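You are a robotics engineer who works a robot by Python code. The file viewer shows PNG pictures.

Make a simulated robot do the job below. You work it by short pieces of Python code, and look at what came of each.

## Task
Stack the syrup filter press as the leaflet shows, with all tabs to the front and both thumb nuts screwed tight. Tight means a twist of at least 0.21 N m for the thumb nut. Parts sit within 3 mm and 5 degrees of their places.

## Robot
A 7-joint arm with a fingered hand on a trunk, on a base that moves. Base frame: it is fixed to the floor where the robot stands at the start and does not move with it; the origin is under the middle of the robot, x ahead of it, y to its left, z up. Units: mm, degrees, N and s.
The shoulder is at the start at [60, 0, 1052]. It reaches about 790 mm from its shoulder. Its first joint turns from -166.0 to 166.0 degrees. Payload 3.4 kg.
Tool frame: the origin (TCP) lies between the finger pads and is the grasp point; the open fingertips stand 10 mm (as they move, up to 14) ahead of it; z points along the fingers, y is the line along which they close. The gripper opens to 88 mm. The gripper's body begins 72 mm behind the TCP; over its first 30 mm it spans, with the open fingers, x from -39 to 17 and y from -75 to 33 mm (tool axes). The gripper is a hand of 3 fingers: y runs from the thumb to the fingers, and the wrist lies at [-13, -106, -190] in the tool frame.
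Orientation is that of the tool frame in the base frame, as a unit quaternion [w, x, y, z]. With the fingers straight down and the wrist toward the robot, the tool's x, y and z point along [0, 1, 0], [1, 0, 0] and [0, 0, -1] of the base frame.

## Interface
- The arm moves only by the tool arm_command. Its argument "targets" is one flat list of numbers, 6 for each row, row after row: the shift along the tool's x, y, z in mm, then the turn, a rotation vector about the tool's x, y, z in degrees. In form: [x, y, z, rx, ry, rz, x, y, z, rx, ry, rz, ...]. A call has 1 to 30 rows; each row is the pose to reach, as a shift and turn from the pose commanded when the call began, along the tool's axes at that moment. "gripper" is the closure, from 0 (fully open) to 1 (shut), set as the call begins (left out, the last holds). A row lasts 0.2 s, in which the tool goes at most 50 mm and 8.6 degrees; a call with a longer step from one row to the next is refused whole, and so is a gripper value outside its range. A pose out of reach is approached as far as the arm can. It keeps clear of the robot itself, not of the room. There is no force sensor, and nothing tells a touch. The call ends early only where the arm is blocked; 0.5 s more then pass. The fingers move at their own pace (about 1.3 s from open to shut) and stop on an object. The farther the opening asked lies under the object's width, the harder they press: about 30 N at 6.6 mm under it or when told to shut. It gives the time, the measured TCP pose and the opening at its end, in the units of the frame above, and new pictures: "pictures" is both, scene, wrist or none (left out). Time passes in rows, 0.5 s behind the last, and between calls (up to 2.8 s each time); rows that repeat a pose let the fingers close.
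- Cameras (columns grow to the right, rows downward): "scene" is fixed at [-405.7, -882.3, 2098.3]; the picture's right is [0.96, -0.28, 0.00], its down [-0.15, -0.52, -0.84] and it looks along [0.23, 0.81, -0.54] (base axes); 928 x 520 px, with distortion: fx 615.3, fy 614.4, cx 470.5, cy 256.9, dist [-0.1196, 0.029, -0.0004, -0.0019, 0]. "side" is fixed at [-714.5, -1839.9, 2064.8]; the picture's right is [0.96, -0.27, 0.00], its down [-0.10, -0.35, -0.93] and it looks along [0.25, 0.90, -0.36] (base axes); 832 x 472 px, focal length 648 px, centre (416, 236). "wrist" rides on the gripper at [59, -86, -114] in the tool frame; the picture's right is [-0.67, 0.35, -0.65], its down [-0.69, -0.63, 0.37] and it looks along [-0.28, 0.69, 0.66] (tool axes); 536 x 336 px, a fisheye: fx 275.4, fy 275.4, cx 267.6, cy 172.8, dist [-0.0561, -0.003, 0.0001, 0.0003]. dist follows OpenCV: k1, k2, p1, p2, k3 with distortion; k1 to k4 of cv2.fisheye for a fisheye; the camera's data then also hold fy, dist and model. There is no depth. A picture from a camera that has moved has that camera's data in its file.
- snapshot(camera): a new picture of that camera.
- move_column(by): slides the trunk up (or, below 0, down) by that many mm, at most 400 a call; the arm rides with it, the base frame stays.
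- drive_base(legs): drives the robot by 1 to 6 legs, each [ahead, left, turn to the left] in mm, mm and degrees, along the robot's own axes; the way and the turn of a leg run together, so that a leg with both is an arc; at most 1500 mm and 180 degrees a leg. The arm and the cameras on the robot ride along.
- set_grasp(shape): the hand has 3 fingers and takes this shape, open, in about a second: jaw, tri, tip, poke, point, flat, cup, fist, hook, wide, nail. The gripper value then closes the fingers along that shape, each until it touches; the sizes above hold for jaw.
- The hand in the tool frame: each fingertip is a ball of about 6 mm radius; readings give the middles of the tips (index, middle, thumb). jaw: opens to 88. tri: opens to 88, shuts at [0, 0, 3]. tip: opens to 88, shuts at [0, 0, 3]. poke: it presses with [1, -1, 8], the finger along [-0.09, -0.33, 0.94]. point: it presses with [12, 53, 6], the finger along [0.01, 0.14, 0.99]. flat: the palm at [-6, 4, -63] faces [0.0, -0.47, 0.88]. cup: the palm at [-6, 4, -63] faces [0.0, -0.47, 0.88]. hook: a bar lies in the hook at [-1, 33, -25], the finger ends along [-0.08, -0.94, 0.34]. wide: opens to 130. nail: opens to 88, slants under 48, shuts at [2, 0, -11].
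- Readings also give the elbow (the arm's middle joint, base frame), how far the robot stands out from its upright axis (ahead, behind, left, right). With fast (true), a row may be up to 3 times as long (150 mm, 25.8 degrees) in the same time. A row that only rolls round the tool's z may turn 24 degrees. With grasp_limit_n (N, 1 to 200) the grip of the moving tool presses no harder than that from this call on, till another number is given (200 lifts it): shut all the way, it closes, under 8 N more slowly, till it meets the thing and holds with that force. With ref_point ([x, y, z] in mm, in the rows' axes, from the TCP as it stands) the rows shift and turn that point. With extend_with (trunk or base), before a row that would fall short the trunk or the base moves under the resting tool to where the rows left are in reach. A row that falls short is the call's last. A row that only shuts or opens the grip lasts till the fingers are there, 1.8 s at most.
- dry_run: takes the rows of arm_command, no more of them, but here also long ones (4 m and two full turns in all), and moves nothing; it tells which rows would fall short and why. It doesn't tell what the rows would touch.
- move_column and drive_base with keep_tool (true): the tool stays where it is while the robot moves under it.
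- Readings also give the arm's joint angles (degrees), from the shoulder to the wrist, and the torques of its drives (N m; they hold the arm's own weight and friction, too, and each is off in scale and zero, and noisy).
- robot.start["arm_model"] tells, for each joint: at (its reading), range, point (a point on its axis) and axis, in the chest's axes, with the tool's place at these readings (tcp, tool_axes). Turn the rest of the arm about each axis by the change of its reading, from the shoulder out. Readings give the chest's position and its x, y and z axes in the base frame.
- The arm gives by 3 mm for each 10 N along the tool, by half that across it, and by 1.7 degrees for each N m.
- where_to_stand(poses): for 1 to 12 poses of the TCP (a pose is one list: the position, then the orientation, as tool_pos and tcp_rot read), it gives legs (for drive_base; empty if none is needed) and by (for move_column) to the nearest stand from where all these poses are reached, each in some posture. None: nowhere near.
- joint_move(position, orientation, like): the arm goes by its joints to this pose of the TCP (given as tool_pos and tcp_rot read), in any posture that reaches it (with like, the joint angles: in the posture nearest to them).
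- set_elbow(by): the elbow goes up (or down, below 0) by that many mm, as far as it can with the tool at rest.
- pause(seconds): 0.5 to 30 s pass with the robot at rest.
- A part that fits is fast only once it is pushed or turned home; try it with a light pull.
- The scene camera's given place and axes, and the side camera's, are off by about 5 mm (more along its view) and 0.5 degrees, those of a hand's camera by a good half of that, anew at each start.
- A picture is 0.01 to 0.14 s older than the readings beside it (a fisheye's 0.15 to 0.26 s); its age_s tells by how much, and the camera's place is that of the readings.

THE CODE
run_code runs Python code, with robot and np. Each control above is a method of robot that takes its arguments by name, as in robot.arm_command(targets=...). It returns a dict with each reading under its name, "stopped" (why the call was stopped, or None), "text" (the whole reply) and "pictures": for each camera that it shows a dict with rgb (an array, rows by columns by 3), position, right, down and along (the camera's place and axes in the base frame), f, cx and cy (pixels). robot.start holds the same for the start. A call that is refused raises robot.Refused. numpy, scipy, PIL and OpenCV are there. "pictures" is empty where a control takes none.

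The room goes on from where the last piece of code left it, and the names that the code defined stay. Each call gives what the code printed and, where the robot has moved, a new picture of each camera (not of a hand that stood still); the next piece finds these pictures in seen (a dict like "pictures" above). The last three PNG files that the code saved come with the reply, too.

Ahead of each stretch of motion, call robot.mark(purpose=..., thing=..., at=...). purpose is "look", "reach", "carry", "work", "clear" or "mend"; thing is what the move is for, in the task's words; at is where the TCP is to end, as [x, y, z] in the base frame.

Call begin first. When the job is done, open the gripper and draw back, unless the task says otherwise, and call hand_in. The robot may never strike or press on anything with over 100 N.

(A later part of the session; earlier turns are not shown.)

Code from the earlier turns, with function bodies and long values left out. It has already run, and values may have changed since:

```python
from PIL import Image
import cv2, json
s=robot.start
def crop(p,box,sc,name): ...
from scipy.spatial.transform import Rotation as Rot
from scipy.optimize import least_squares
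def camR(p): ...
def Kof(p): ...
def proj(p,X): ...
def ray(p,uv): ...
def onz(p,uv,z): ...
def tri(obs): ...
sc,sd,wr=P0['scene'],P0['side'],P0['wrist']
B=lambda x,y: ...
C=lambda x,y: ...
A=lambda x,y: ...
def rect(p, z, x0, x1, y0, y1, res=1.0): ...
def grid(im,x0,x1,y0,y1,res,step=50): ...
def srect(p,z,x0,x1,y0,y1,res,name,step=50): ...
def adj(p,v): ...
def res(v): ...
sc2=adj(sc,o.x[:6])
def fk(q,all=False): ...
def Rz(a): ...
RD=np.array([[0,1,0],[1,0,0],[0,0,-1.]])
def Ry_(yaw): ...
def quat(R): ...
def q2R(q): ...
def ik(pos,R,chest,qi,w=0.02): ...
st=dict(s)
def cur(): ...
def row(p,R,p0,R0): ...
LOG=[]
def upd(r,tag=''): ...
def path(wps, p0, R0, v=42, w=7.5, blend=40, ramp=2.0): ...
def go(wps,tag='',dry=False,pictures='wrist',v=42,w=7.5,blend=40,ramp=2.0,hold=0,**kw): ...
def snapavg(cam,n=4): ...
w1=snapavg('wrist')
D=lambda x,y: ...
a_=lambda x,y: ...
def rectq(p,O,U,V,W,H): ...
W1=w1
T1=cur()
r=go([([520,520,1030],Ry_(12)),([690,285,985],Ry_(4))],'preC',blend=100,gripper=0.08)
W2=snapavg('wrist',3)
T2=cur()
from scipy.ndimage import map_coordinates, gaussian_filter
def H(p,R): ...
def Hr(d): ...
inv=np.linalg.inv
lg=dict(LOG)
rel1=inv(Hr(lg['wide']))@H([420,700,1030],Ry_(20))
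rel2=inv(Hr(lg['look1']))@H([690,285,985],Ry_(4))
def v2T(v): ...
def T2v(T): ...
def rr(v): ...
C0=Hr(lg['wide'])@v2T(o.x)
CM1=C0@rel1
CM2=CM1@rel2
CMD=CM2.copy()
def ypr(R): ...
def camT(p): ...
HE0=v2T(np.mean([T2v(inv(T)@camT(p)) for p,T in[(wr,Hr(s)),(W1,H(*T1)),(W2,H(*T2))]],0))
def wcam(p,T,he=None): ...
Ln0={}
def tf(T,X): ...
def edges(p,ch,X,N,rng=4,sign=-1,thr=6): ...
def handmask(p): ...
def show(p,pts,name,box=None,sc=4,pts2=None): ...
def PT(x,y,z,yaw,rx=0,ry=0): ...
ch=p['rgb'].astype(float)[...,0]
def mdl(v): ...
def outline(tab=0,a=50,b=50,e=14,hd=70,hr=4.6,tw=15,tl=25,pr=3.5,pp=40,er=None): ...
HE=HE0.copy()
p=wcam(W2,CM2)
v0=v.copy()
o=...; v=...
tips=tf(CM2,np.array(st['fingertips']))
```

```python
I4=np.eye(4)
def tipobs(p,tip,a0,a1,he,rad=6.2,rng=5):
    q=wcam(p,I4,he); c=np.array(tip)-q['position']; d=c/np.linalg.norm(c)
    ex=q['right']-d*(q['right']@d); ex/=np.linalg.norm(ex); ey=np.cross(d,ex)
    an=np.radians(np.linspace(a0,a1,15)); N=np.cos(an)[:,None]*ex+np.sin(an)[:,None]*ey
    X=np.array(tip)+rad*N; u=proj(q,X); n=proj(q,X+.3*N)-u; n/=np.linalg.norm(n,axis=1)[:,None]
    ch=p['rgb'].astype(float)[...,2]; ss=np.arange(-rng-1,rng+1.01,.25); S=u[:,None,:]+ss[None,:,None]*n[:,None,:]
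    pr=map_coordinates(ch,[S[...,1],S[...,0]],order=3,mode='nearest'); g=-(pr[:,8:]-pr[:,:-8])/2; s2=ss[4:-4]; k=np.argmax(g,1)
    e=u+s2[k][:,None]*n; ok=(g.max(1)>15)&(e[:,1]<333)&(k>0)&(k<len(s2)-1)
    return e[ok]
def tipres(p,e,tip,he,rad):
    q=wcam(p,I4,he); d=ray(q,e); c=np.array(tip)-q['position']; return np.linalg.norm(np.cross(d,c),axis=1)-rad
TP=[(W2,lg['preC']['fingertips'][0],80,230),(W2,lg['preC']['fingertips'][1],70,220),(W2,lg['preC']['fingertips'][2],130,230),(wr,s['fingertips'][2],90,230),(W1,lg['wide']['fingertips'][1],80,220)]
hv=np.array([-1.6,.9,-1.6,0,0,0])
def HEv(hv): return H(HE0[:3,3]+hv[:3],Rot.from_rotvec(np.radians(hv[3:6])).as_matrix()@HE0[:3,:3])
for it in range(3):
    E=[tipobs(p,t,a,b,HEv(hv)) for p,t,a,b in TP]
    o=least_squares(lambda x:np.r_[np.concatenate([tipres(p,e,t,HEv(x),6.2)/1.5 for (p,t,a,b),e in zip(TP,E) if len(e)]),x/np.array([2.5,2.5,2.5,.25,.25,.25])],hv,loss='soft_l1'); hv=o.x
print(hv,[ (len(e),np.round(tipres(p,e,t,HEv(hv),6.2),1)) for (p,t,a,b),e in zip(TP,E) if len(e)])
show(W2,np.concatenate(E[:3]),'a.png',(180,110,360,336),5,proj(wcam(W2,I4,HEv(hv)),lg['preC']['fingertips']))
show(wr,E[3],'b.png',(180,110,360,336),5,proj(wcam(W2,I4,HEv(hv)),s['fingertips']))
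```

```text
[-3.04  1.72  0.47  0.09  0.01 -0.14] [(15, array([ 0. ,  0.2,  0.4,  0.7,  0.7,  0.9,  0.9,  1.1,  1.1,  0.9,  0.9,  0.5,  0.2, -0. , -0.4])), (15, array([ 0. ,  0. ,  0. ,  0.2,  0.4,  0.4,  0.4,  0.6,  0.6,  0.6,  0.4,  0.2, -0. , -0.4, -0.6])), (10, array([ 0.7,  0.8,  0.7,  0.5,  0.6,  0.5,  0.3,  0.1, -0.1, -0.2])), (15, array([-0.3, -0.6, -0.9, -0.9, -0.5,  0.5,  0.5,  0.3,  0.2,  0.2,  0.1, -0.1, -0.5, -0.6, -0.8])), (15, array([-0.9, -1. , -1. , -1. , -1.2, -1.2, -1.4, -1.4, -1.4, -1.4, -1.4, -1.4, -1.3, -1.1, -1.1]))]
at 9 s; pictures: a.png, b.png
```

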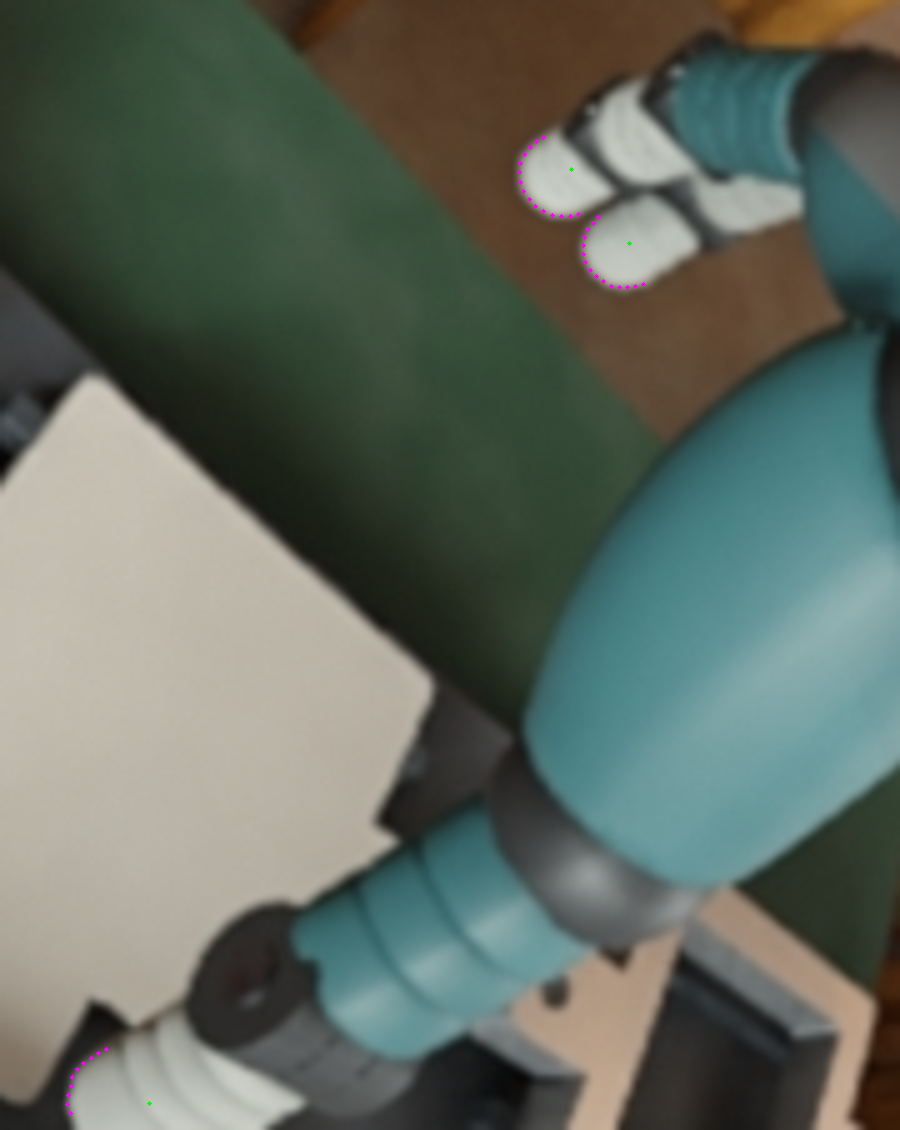

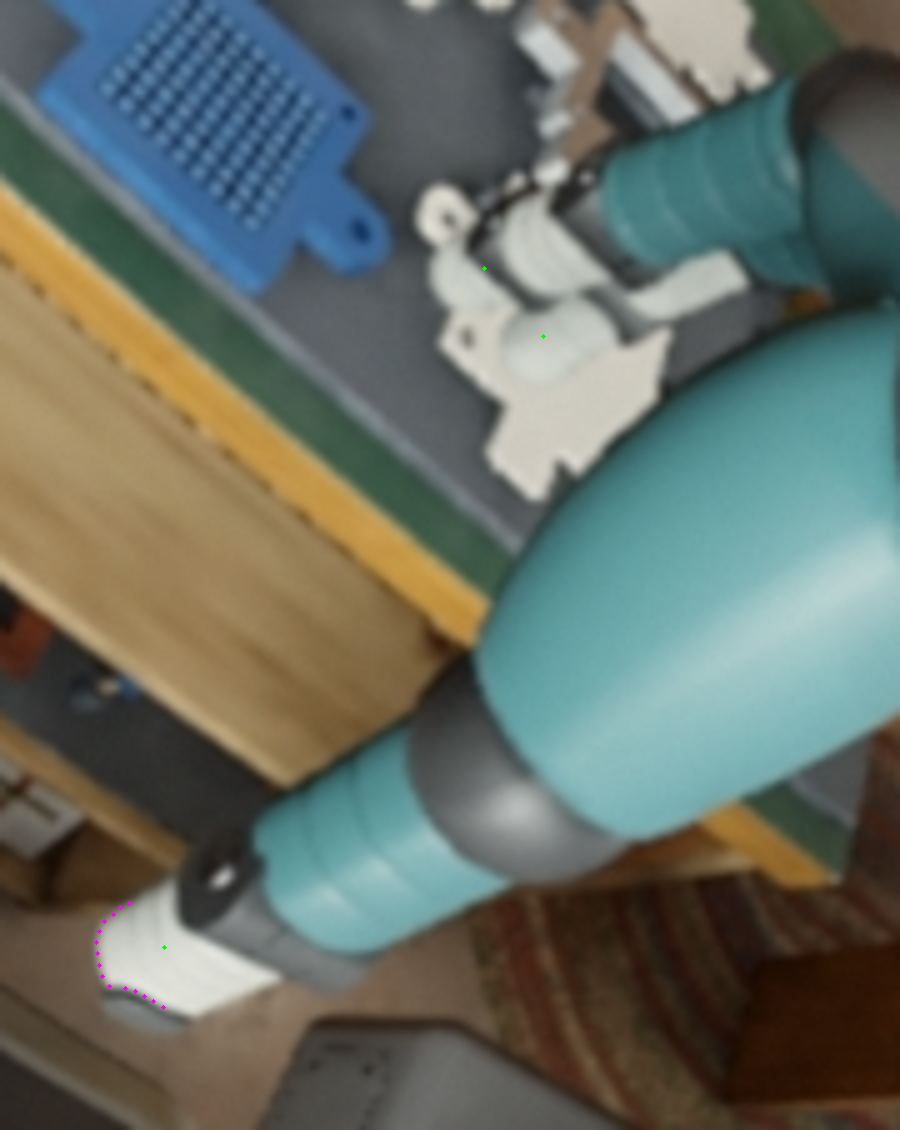

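```python
HV=np.array([-3.0,1.6,0.5,0.05,0,-0.1]); HE=HEv(HV)
def cur(): return CMD[:3,3].copy(),CMD[:3,:3].copy()
RES=[]
def upd(r,tag=''):
    st.update({k:v for k,v in r.items() if k!='pictures'})
    LOG.append((tag,{k:v for k,v in r.items() if k not in('pictures','text')},CMD.copy()))
    M=Hr(st); d=np.r_[M[:3,3]-CMD[:3,3],np.degrees(Rot.from_matrix(M[:3,:3]@CMD[:3,:3].T).as_rotvec())]; RES.append((tag,d))
    print(tag,'| t',st['clock'],'cmd',CMD[:3,3],ypr(CMD[:3,:3]),'dev',np.round(d,1),'w',st['grip_width'],'q',st['joint angles'],'tq',st['joint torques'],'STOP '+str(r['stopped']) if r.get('stopped') else '')
    return r
def run(pts,tag='',dry=False,check=True,**kw):
    global CMD
    p0,R0=cur(); assert len(pts)<=30,len(pts)
    t=[float(x) for p,R in pts for x in row(p,R,p0,R0)]
    if check or dry:
        d=robot.dry_run(targets=t)
        if dry or 'every row is in reach' not in d['text']:
            print('DRY',len(pts),d['text'])
            if not dry: raise RuntimeError('unreachable')
            return d
    r=robot.arm_command(targets=t,**kw); CMD=H(*pts[-1]); upd(r,tag)
    if r.get('stopped'): print(r['text']); raise RuntimeError('stopped')
    return r
def go(wps,tag='',dry=False,v=42,w=7.5,blend=40,ramp=2.0,hold=0,**kw):
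    pts=path(wps,*cur(),v,w,blend,ramp); pts+=[pts[-1]]*hold
    return run(pts,tag,dry,**kw)
def grip(g,tag='grip',**kw):
    r=run([cur()],tag,check=False,gripper=g,**kw); print(r['fingertips']); return r
SHOTS={}
def shot(tag,n=3):
    ps=[robot.snapshot(camera='wrist')['pictures']['wrist'] for i in range(n+1)][1:]
    p=dict(ps[-1]); p['rgb']=np.clip(np.mean([q['rgb'].astype(float) for q in ps],0)+.5,0,255).astype(np.uint8)
    p=wcam(p,CMD); p['T']=CMD.copy(); p['tips']=st['fingertips']; SHOTS[tag]=p; return p
SHP=dict(a=50,b=50,e=14,hd=68,hr=4.4,tw=14,tl=26,pr=3.6,pp=41)
def fitpart(p,v,tab=0,ch=0,skip=(),only=None,free=(1,1,1,1,0,0),thr=12,its=(5,3,2,2),sign=-1,prior=.03,verbose=True,mask=None):
    X0,N0,G=outline(tab,**SHP); v=np.r_[np.array(v,float),0.]; v0=v.copy(); fr=np.r_[np.array(free,bool),True]
    c=p['rgb'].astype(float)[...,ch] if isinstance(ch,int) else ch
    def m(v): T=PT(*v[:6]); return tf(T,X0),N0@T[:3,:3].T
    for rng in its:
        X,N=m(v); e,n,ok=edges(p,c,X,N,rng=rng,thr=thr,sign=sign); ok&=~np.isin(G,skip)
        if only is not None: ok&=np.isin(G,only)
        if mask is not None: ok&=~mask[np.clip(e[:,1].round().astype(int),0,mask.shape[0]-1),np.clip(e[:,0].round().astype(int),0,mask.shape[1]-1)]
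        def f(x):
            u=v.copy(); u[fr]=x; return np.r_[(((proj(p,m(u)[0])-e)*n).sum(1)+u[6])[ok],(u-v0)[:6]*prior,(u[6]-.3)*3]
        o=least_squares(f,v[fr],loss='cauchy',f_scale=.4); v[fr]=o.x
    if verbose: print('fit',v,'n',ok.sum(),'mad',np.round(np.median(np.abs(o.fun[:ok.sum()])),2))
    return v[:6],proj(p,m(v)[0]),e[ok]
W2=wcam(W2,CM2); W2['T']=CM2; W1=wcam(W1,CM1); W1['T']=CM1; SHOTS['W1']=W1; SHOTS['W2']=W2
vC,u,e=fitpart(W2,[707,259,878,4,0,0],skip=['frontR','earR','holeR','portR','earFR','sideFR','earBR','tabR'])
def gpose(v,off,z,dx=0): T=PT(*v[:4]); q=tf(T,[dx,off,0])[0]; return [q[0],q[1],z],Ry_(v[3])
r=go([gpose(vC,26,905)],'preC2',gripper=0.1); print(r['fingertips'])
W3=shot('W3'); vC2,u,e=fitpart(W3,vC,skip=['frontR','earR','holeR','portR','earFR','sideFR','earBR','tabR'])
show(W3,u,'a.png',(60,60,400,336),4,proj(W3,tf(CMD,st['fingertips'])))
```

```text
fit [708.65 259.18 878.47   4.04   0.     0.     0.49] n 123 mad 0.21
preC2 | t 9.8 cmd [706.82 285.11 905.  ] [4.04 0.   0.  ] dev [-2.2 -1.5  1.   0.2  0.2 -0.2] w 116.1 q [-3.2, 51.1, 1.7, 62.4, -1.9, 29.5, 1.2] tq [-0.05, -11.0, 0.39, -5.43, 0.06, -0.45, 0.01] 
[[4.4, 64.5, -5.5], [-8.9, 65.0, -6.4], [0.2, -63.8, -6.1]]
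fit [710.28 261.74 877.84   4.03   0.     0.     0.64] n 98 mad 0.22
at 10 s; pictures: scene, wrist, side, a.png
```

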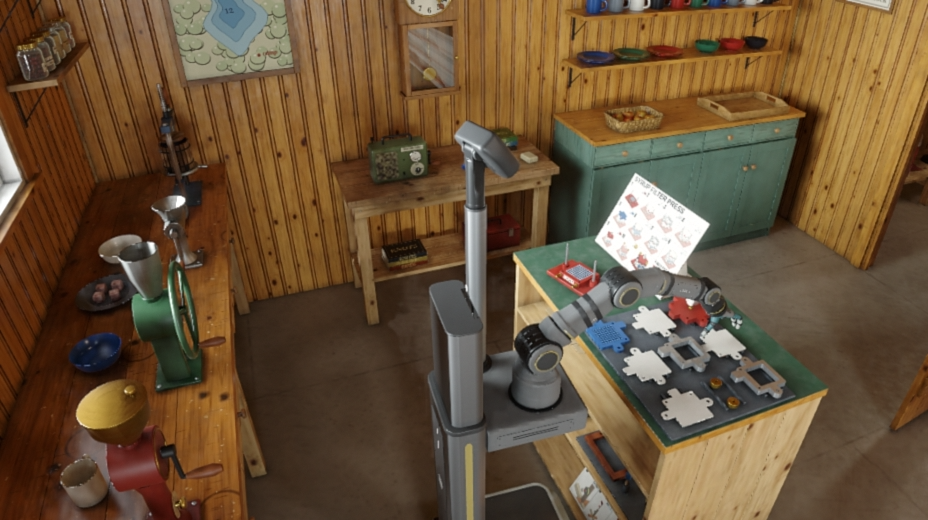

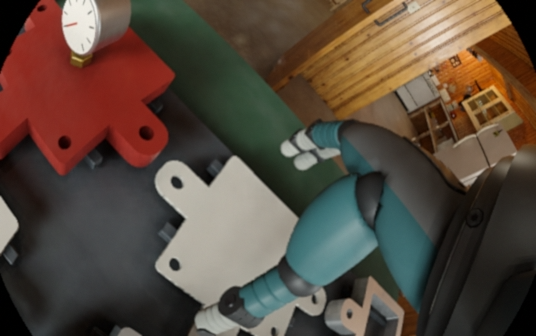

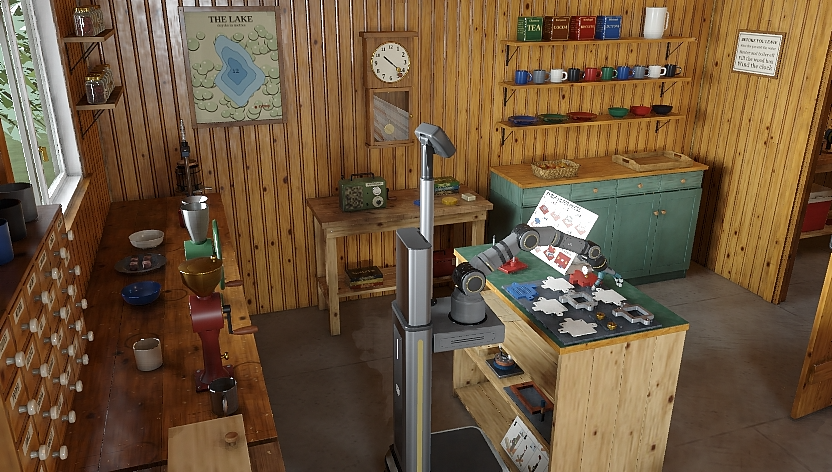

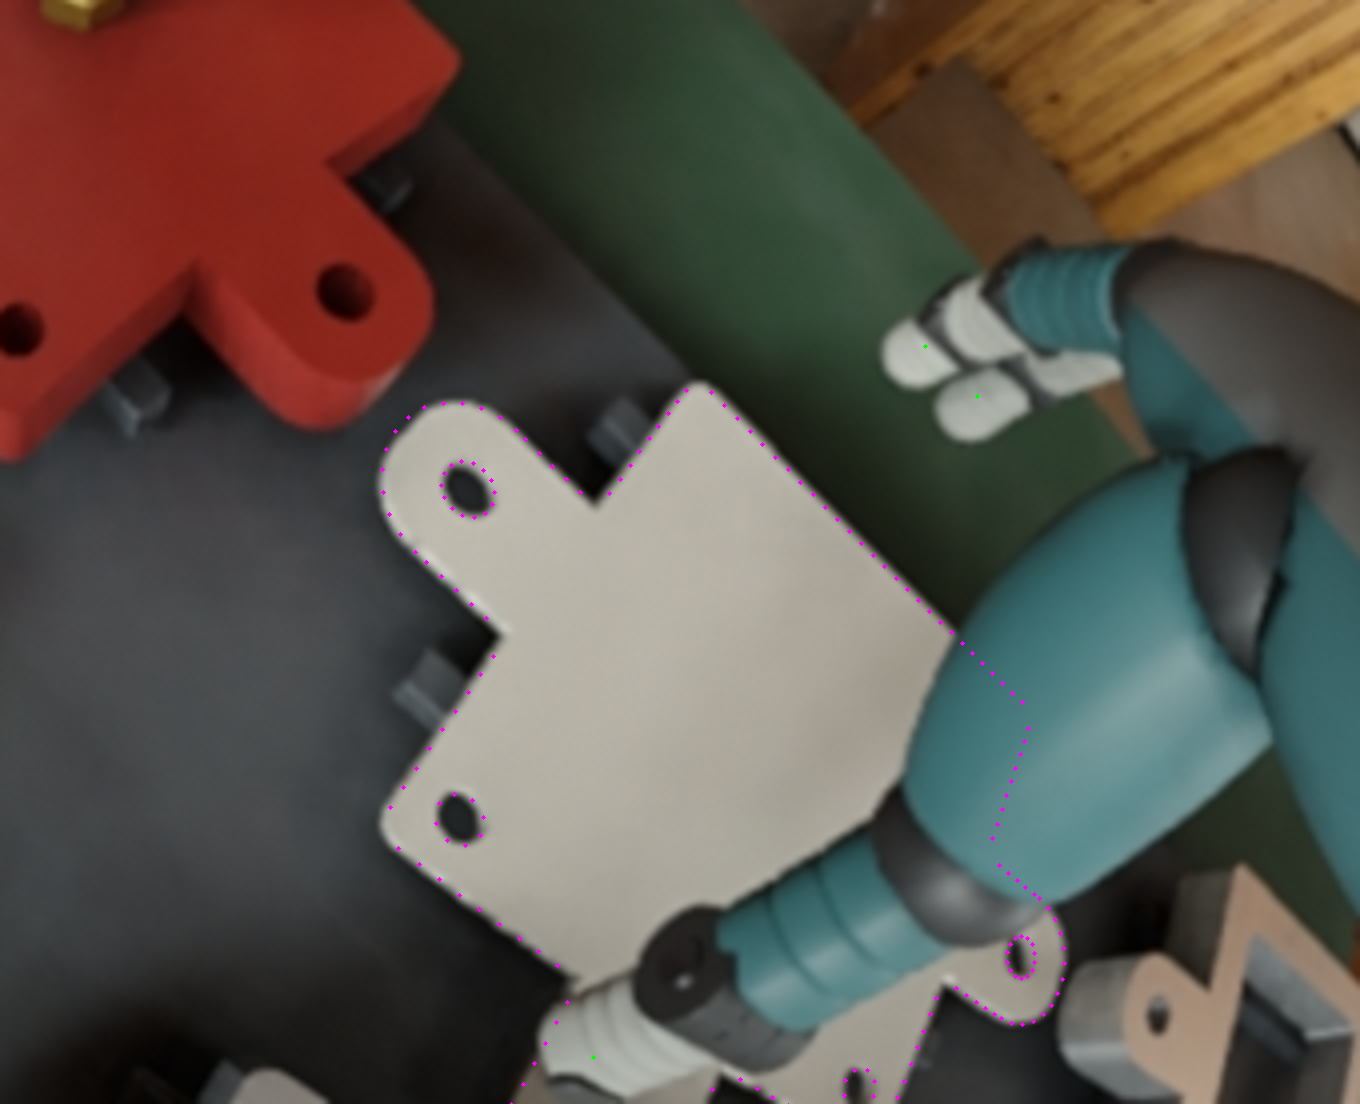

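```python
def sil(p,T,X0,N0,t):
    X=tf(T,X0); N=N0@T[:3,:3].T; f=((p['position']-X)*N).sum(1)>0
    return X-np.outer(f*t,T[:3,2]),N,f
def handm(p):
    m=np.zeros((336,536),np.uint8)
    cv2.fillPoly(m,[np.array([(190,336),(190,312),(200,304),(215,300),(222,287),(240,284),(275,263),(285,235),(310,195),(345,172),(300,175),(272,150),(290,128),(320,113),(380,118),(536,100),(536,336),(415,336),(380,262),(340,285),(305,301),(290,305),(262,332),(250,336)],np.int32)],1)
    return m>0
HM=handm(W3)
keys=['b','e','hd','hr','tw','tl','pr','pp']
x=np.r_[vC[:4],0,0,vC2[:4],0,0,[SHP[k] for k in keys],2,.4]; x0=x.copy()
for it in range(4):
    dat=[]
    def mm(x,i,p): X0,N0,G=outline(0,50,**dict(zip(keys,x[12:20]))); return sil(p,PT(*x[6*i:6*i+6]),X0,N0,x[20])
    for i,p in enumerate((W2,W3)):
        X,N,f=mm(x,i,p); e,n,ok=edges(p,p['rgb'].astype(float)[...,0],X,N,rng=2.5,thr=12); ok&=~HM[np.clip(e[:,1].round().astype(int),0,335),np.clip(e[:,0].round().astype(int),0,535)]; dat.append((p,e,n,ok))
    o=least_squares(lambda x:np.concatenate([(((proj(p,mm(x,i,p)[0])-e)*n).sum(1)+x[21])[ok] for i,(p,e,n,ok) in enumerate(dat)]+[(x-x0)*.03]),x,loss='cauchy',f_scale=.3); x=o.x
print(x[:12].reshape(2,6),dict(zip(keys+['t','bias'],np.round(x[12:],2))),np.median(abs(o.fun)))
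show(W3,proj(W3,mm(x,1,W3)[0]),'a.png',(140,130,340,336),6,dat[1][1][dat[1][3]])
```

```text
[[708.97 258.9  878.27   4.     0.17  -0.17]
 [710.87 261.45 877.5    3.89  -0.02  -0.13]] {'b': np.float64(49.93), 'e': np.float64(13.21), 'hd': np.float64(68.13), 'hr': np.float64(4.61), 'tw': np.float64(13.56), 'tl': np.float64(25.82), 'pr': np.float64(3.85), 'pp': np.float64(41.06), 't': np.float64(2.65), 'bias': np.float64(0.41)} 0.09859955245367674
at 10 s; pictures: a.png
```

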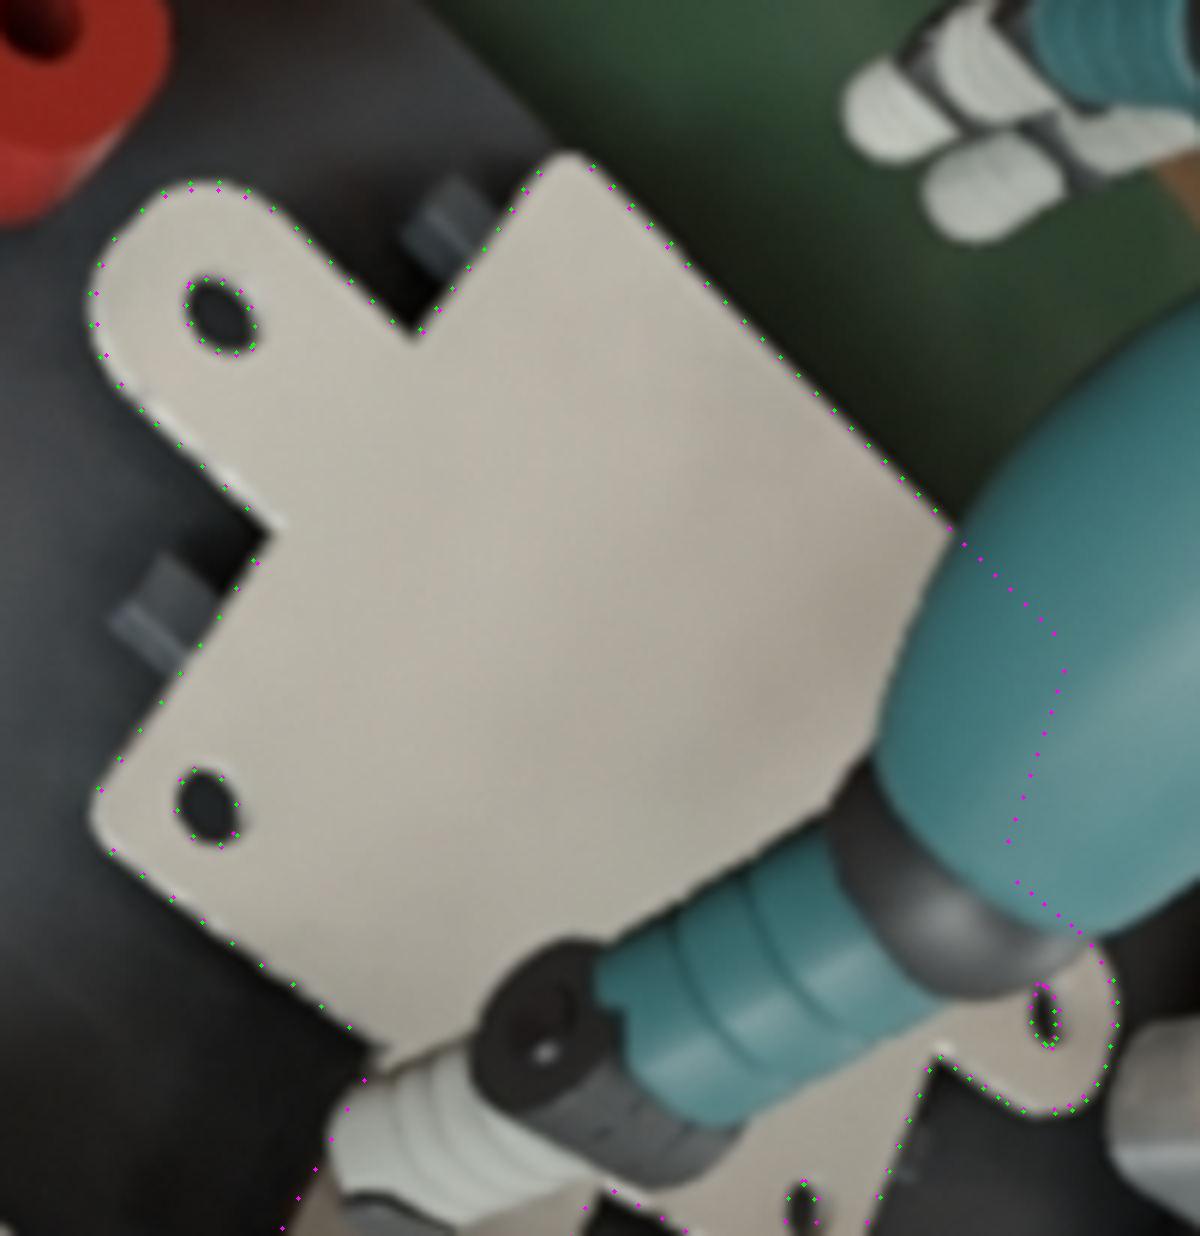

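```python
SHP=dict(a=50,b=50,e=13.1,hd=68.05,hr=4.65,tw=13.4,tl=25.9,pr=3.9,pp=41)
def fitpart(p,v,t=2.7,tab=0,ch=0,skip=(),only=None,free=(1,1,1,1,0,0),thr=12,its=(5,3,2,2),sign=-1,prior=.03,verbose=True,mask=HM,bias=.4):
    X0,N0,G=outline(tab,**SHP); v=np.r_[np.array(v,float),bias]; v0=v.copy(); fr=np.r_[np.array(free,bool),True]
    c=p['rgb'].astype(float)[...,ch] if isinstance(ch,int) else ch
    def m(v): return sil(p,PT(*v[:6]),X0,N0,t)
    for rng in its:
        X,N,f_=m(v); e,n,ok=edges(p,c,X,N,rng=rng,thr=thr,sign=sign); ok&=~np.isin(G,skip)
        if only is not None: ok&=np.isin(G,only)
        if mask is not None: ok&=~mask[np.clip(e[:,1].round().astype(int),0,mask.shape[0]-1),np.clip(e[:,0].round().astype(int),0,mask.shape[1]-1)]
        def f(x):
            u=v.copy(); u[fr]=x; return np.r_[(((proj(p,m(u)[0])-e)*n).sum(1)+u[6])[ok],(u-v0)[:6]*prior,(u[6]-bias)*3]
        o=least_squares(f,v[fr],loss='cauchy',f_scale=.3 if rng<3 else 1); v[fr]=o.x
    if verbose: print('fit',v,'n',ok.sum(),'mad',np.round(np.median(np.abs(o.fun[:ok.sum()])),2))
    return v[:6],proj(p,m(v)[0]),e[ok]
vC=x[6:12].copy()
r=go([gpose(vC,26,876.6)],'atC',v=15,ramp=1.5)
r=grip(0.4,grasp_limit_n=12)
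W4=shot('W4'); v4,u,e=fitpart(W4,vC,free=(1,)*6)
print('part in tool',T2v(inv(CMD)@PT(*v4)@H([0,0,0],RD)))
show(W4,u,'a.png',(100,100,400,336),4,e)
```

```text
atC | t 11.4 cmd [709.1  287.39 876.6 ] [3.89 0.   0.  ] dev [-0.9 -1.5 -0.2  0.2  0.2 -0.1] w 116.2 q [-3.8, 54.4, 1.3, 62.2, -2.1, 26.5, 1.7] tq [0.01, -10.76, 0.59, -5.35, 0.08, -0.44, 0.02] 
grip | t 12.8 cmd [709.1  287.39 876.6 ] [3.89 0.   0.  ] dev [-0.2  0.1  2.7  0.3 -0.2  0.1] w 91.9 q [-3.7, 54.2, 1.4, 62.3, -2.0, 26.3, 1.7] tq [0.08, -9.48, 0.52, -3.32, 0.0, 0.11, -0.03] 
[[4.9, 52.1, 0.5], [-9.3, 51.6, 2.7], [0.7, -56.4, -2.1]]
fit [708.29 260.6  878.03   4.25  -0.05   0.02   0.41] n 118 mad 0.17
part in tool [-26.68  -2.63  -1.43   0.02  -0.05  -0.36]
at 13 s; pictures: scene, wrist, side, a.png
```

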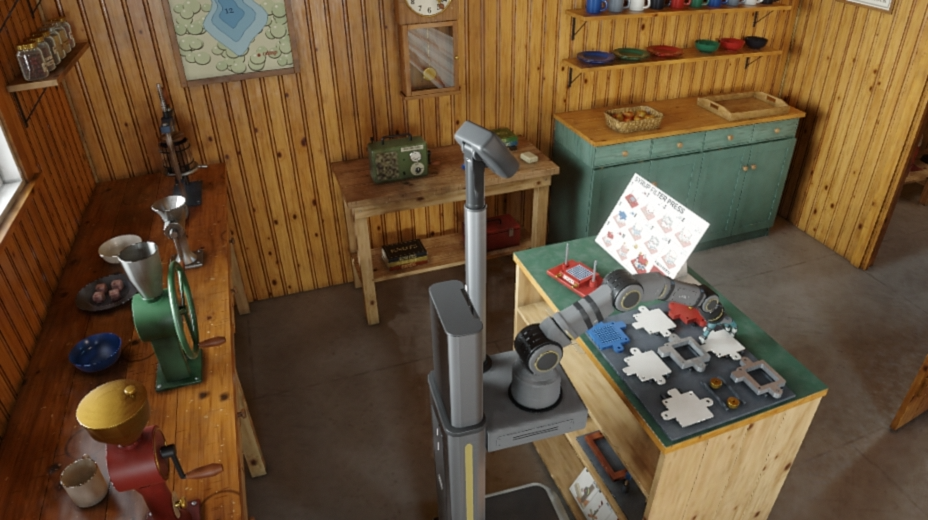

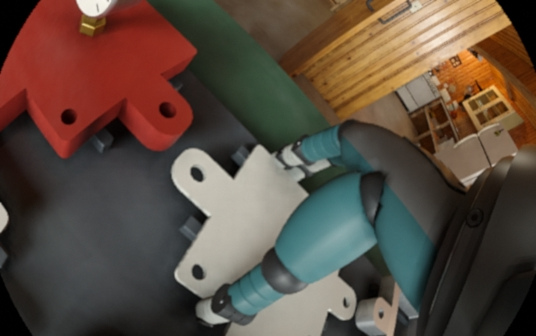

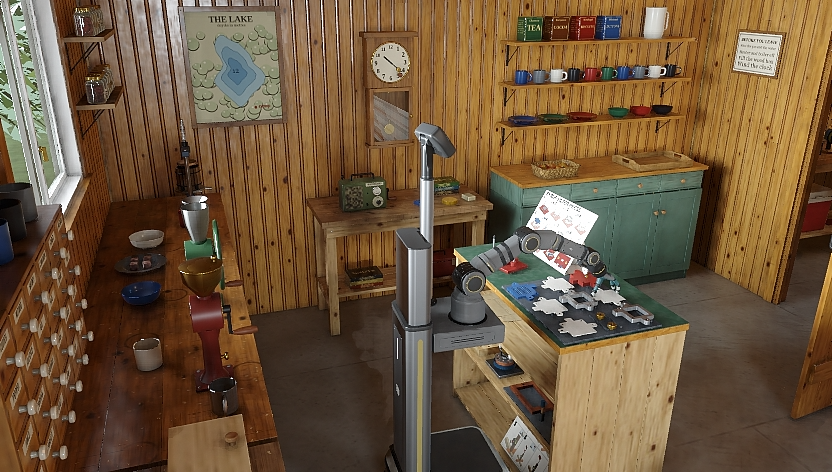

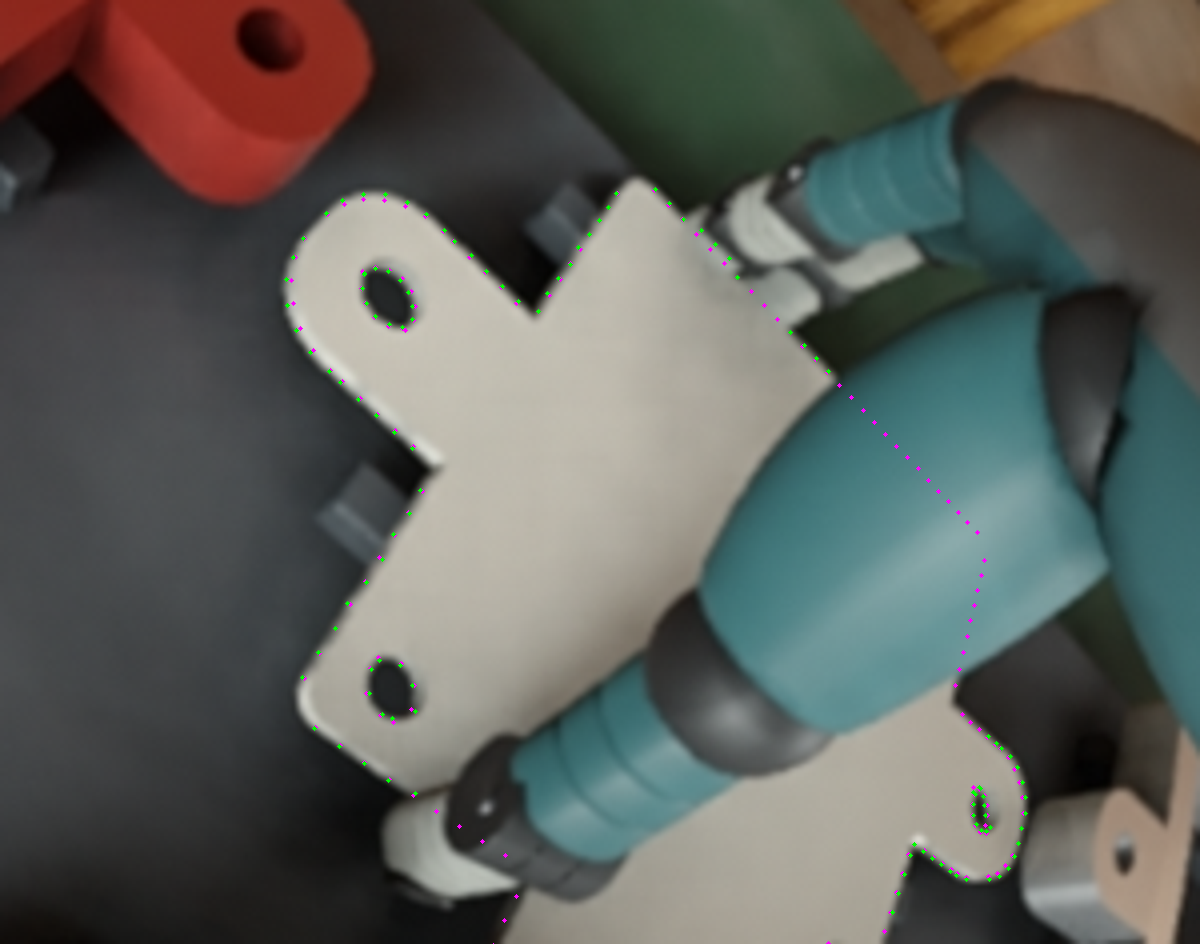

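```python
robot.mark(purpose='carry',thing='first filter paper',at=[423,744,905])
p,R=cur()
r=go([(p+[-2,0,35],R)],'liftC',v=14,ramp=1.5); print(r['fingertips'])
W5=shot('W5'); v5,u,e=fitpart(W5,v4+np.array([-2,0,35,0,0,0]),free=(1,)*6)
print('part in tool',T2v(inv(CMD)@PT(*v5)@H([0,0,0],RD)))
show(W5,u,'a.png',(100,100,400,336),4,e)
```

```text
liftC | t 14.4 cmd [707.1  287.39 911.6 ] [3.89 0.   0.  ] dev [ 0.5 -1.5  1.6  0.2  0.1 -0. ] w 79.7 q [-3.6, 51.0, 1.5, 61.2, -1.9, 30.8, 1.5] tq [-0.09, -11.03, 0.43, -5.89, 0.1, -0.36, 0.03] 
[[5.3, 40.8, 5.2], [-8.6, 45.1, 4.0], [-0.1, -45.9, 1.1]]
fit [711.09 257.6  905.15   5.64  -1.62  -9.77   0.68] n 23 mad 0.2
part in tool [-29.99   1.95   6.45  -9.8   -1.47  -1.74]
at 14 s; pictures: scene, wrist, side, a.png
```

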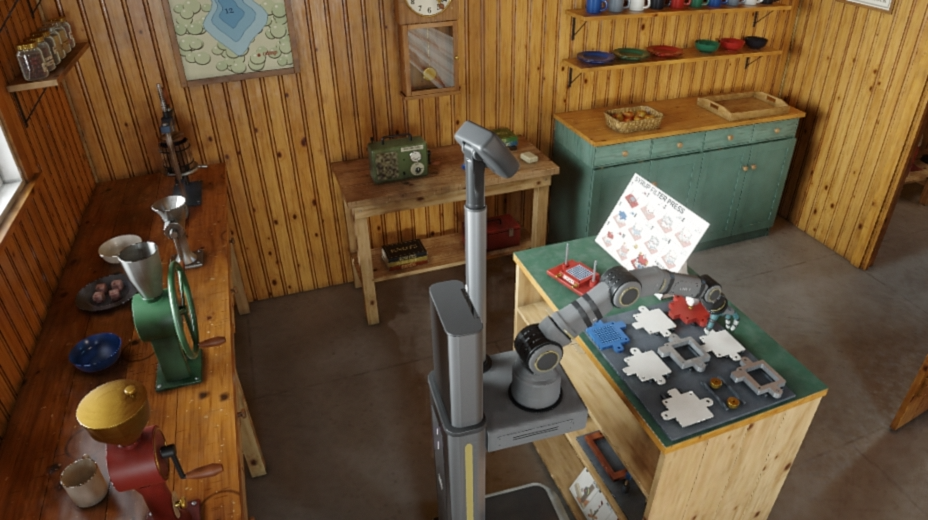

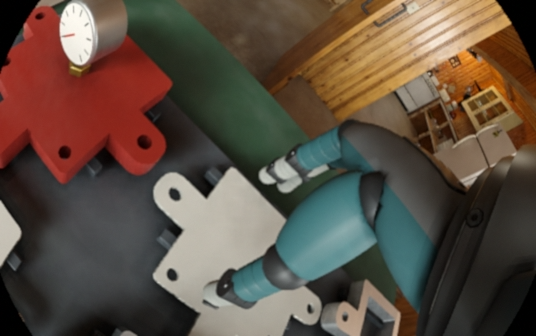

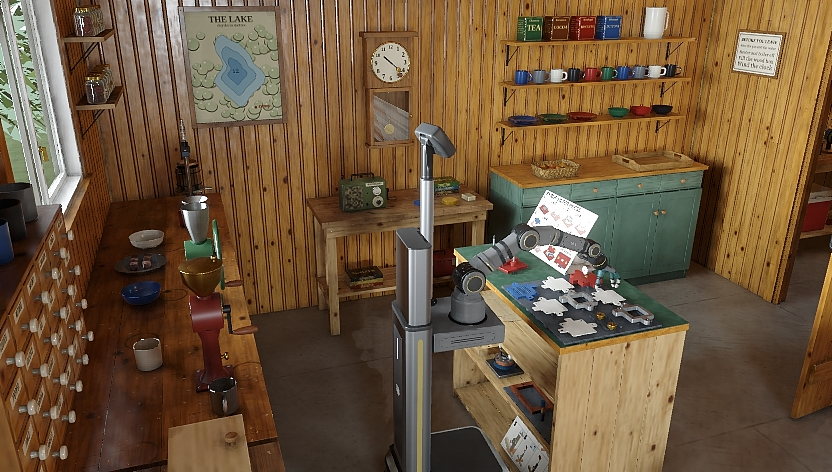

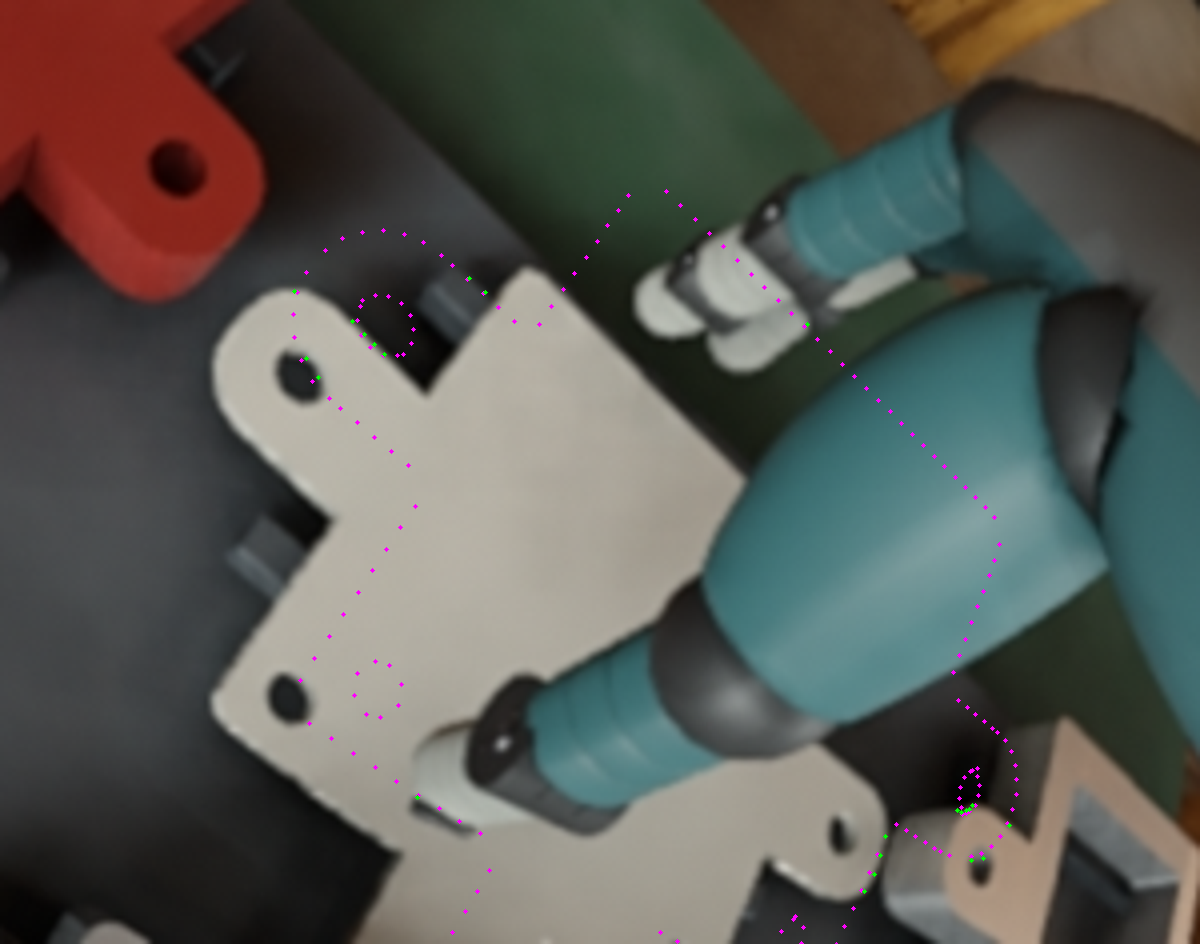

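```python
vC,u,e=fitpart(W5,v4,free=(1,1,1,1,0,0))
def balls(p,T,tips,rad=6):
    out=[]
    for t in tips:
        c=tf(T,t)[0]; d=c-p['position']; d/=np.linalg.norm(d); ex=np.cross(d,[0,0,1.]); ex/=np.linalg.norm(ex); ey=np.cross(d,ex)
        a=np.linspace(0,2*np.pi,24,endpoint=False); out.append(proj(p,c+rad*(np.cos(a)[:,None]*ex+np.sin(a)[:,None]*ey)))
    return np.concatenate(out)
show(W4,balls(W4,W4['T'],W4['tips']),'a.png',(170,110,350,336),5)
show(W5,balls(W5,W5['T'],W5['tips']),'b.png',(170,110,350,336),5)
crop(seen['side'],(560,230,660,310),10,'c.png')
```

```text
fit [706.05 259.26 878.76   2.56  -0.05   0.02   0.4 ] n 126 mad 0.16
at 14 s; pictures: a.png, b.png, c.png
```

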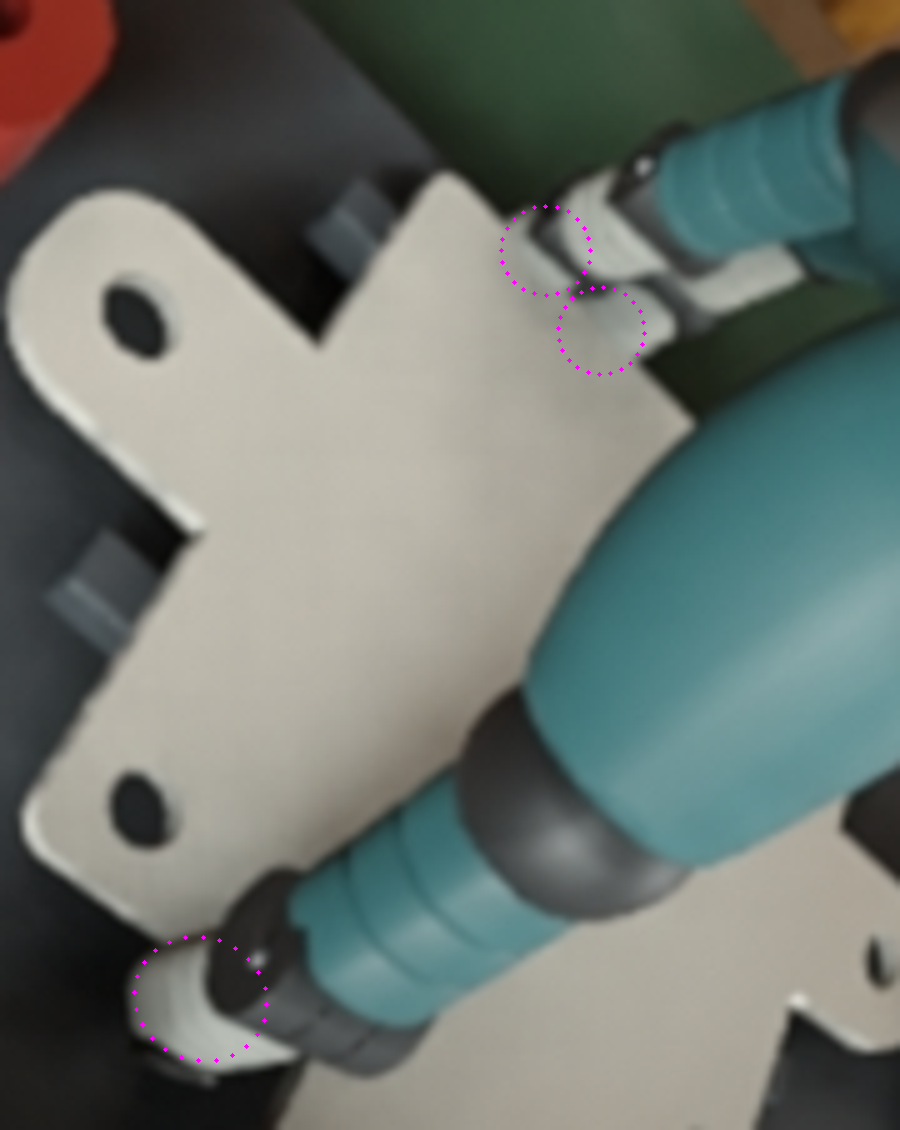

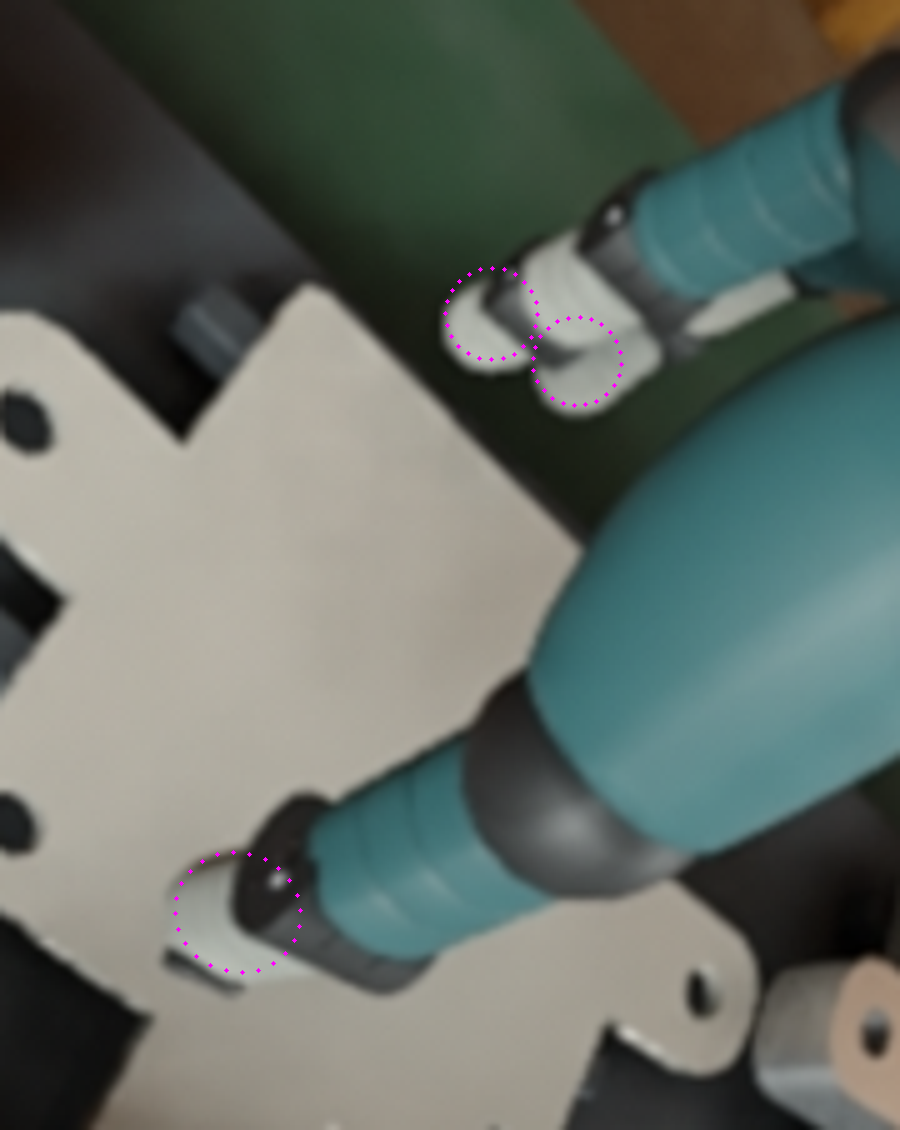

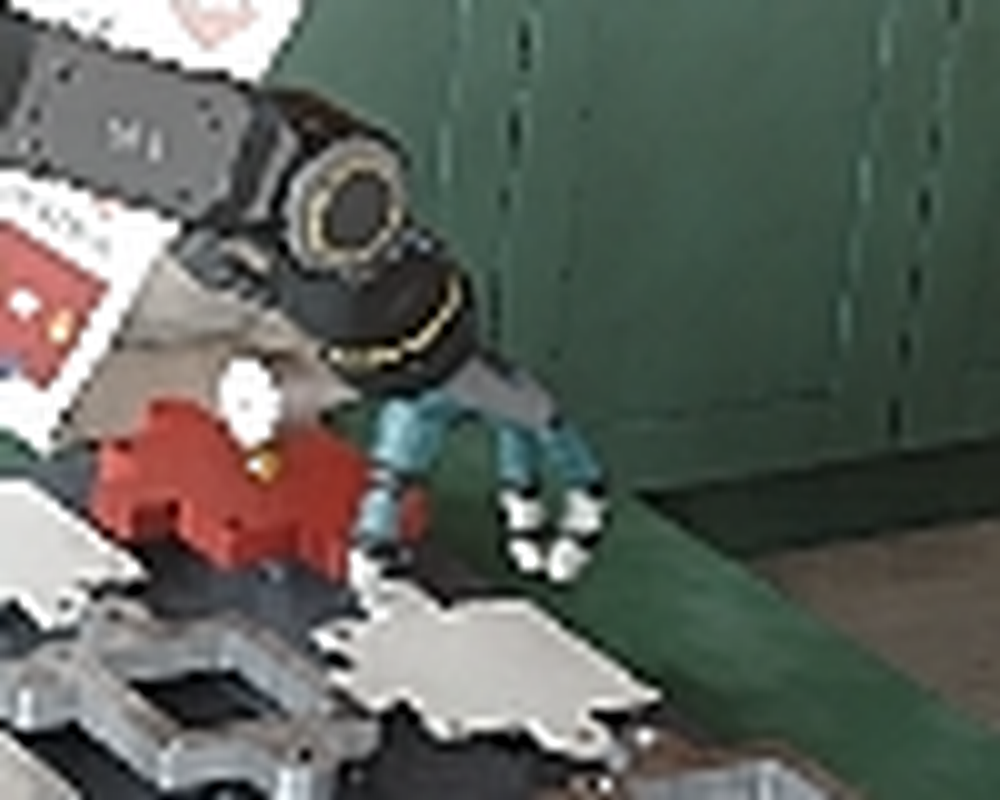

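```python
robot.mark(purpose='mend',thing='first filter paper',at=[707,286,872])
vC[:2]+=[1.0,-0.5]
pg,Rg=gpose(vC,26,872.2,dx=1.0)
r=go([([pg[0],pg[1],898],Rg),(pg,Rg)],'atC',v=9,ramp=2,gripper=0.1,blend=6); print(r['fingertips'])
W6=shot('W6'); v6,u,e=fitpart(W6,vC,free=(1,1,1,1,0,0))
def intool(v): return T2v(inv(CMD)@PT(*v)@H([0,0,0],RD))
print('part in tool',intool(v6))
show(W6,u,'a.png',(100,100,400,336),4,balls(W6,CMD,st['fingertips']))
```

```text
atC | t 17.3 cmd [706.89 284.78 872.2 ] [2.56 0.   0.  ] dev [-2.2 -2.8  1.2  0.2  0.2 -0.3] w 110.0 q [-4.4, 53.9, -0.1, 63.7, -2.2, 25.5, 3.8] tq [-0.02, -11.32, 0.46, -5.45, 0.07, -0.38, 0.02] 
[[4.7, 63.3, -4.7], [-9.5, 64.8, -4.4], [0.0, -64.7, -7.5]]
fit [708.13 260.12 878.34   2.85  -0.05   0.02   0.45] n 115 mad 0.21
part in tool [-24.69   0.14  -6.14   0.02  -0.05  -0.29]
at 18 s; pictures: scene, wrist, side, a.png
```

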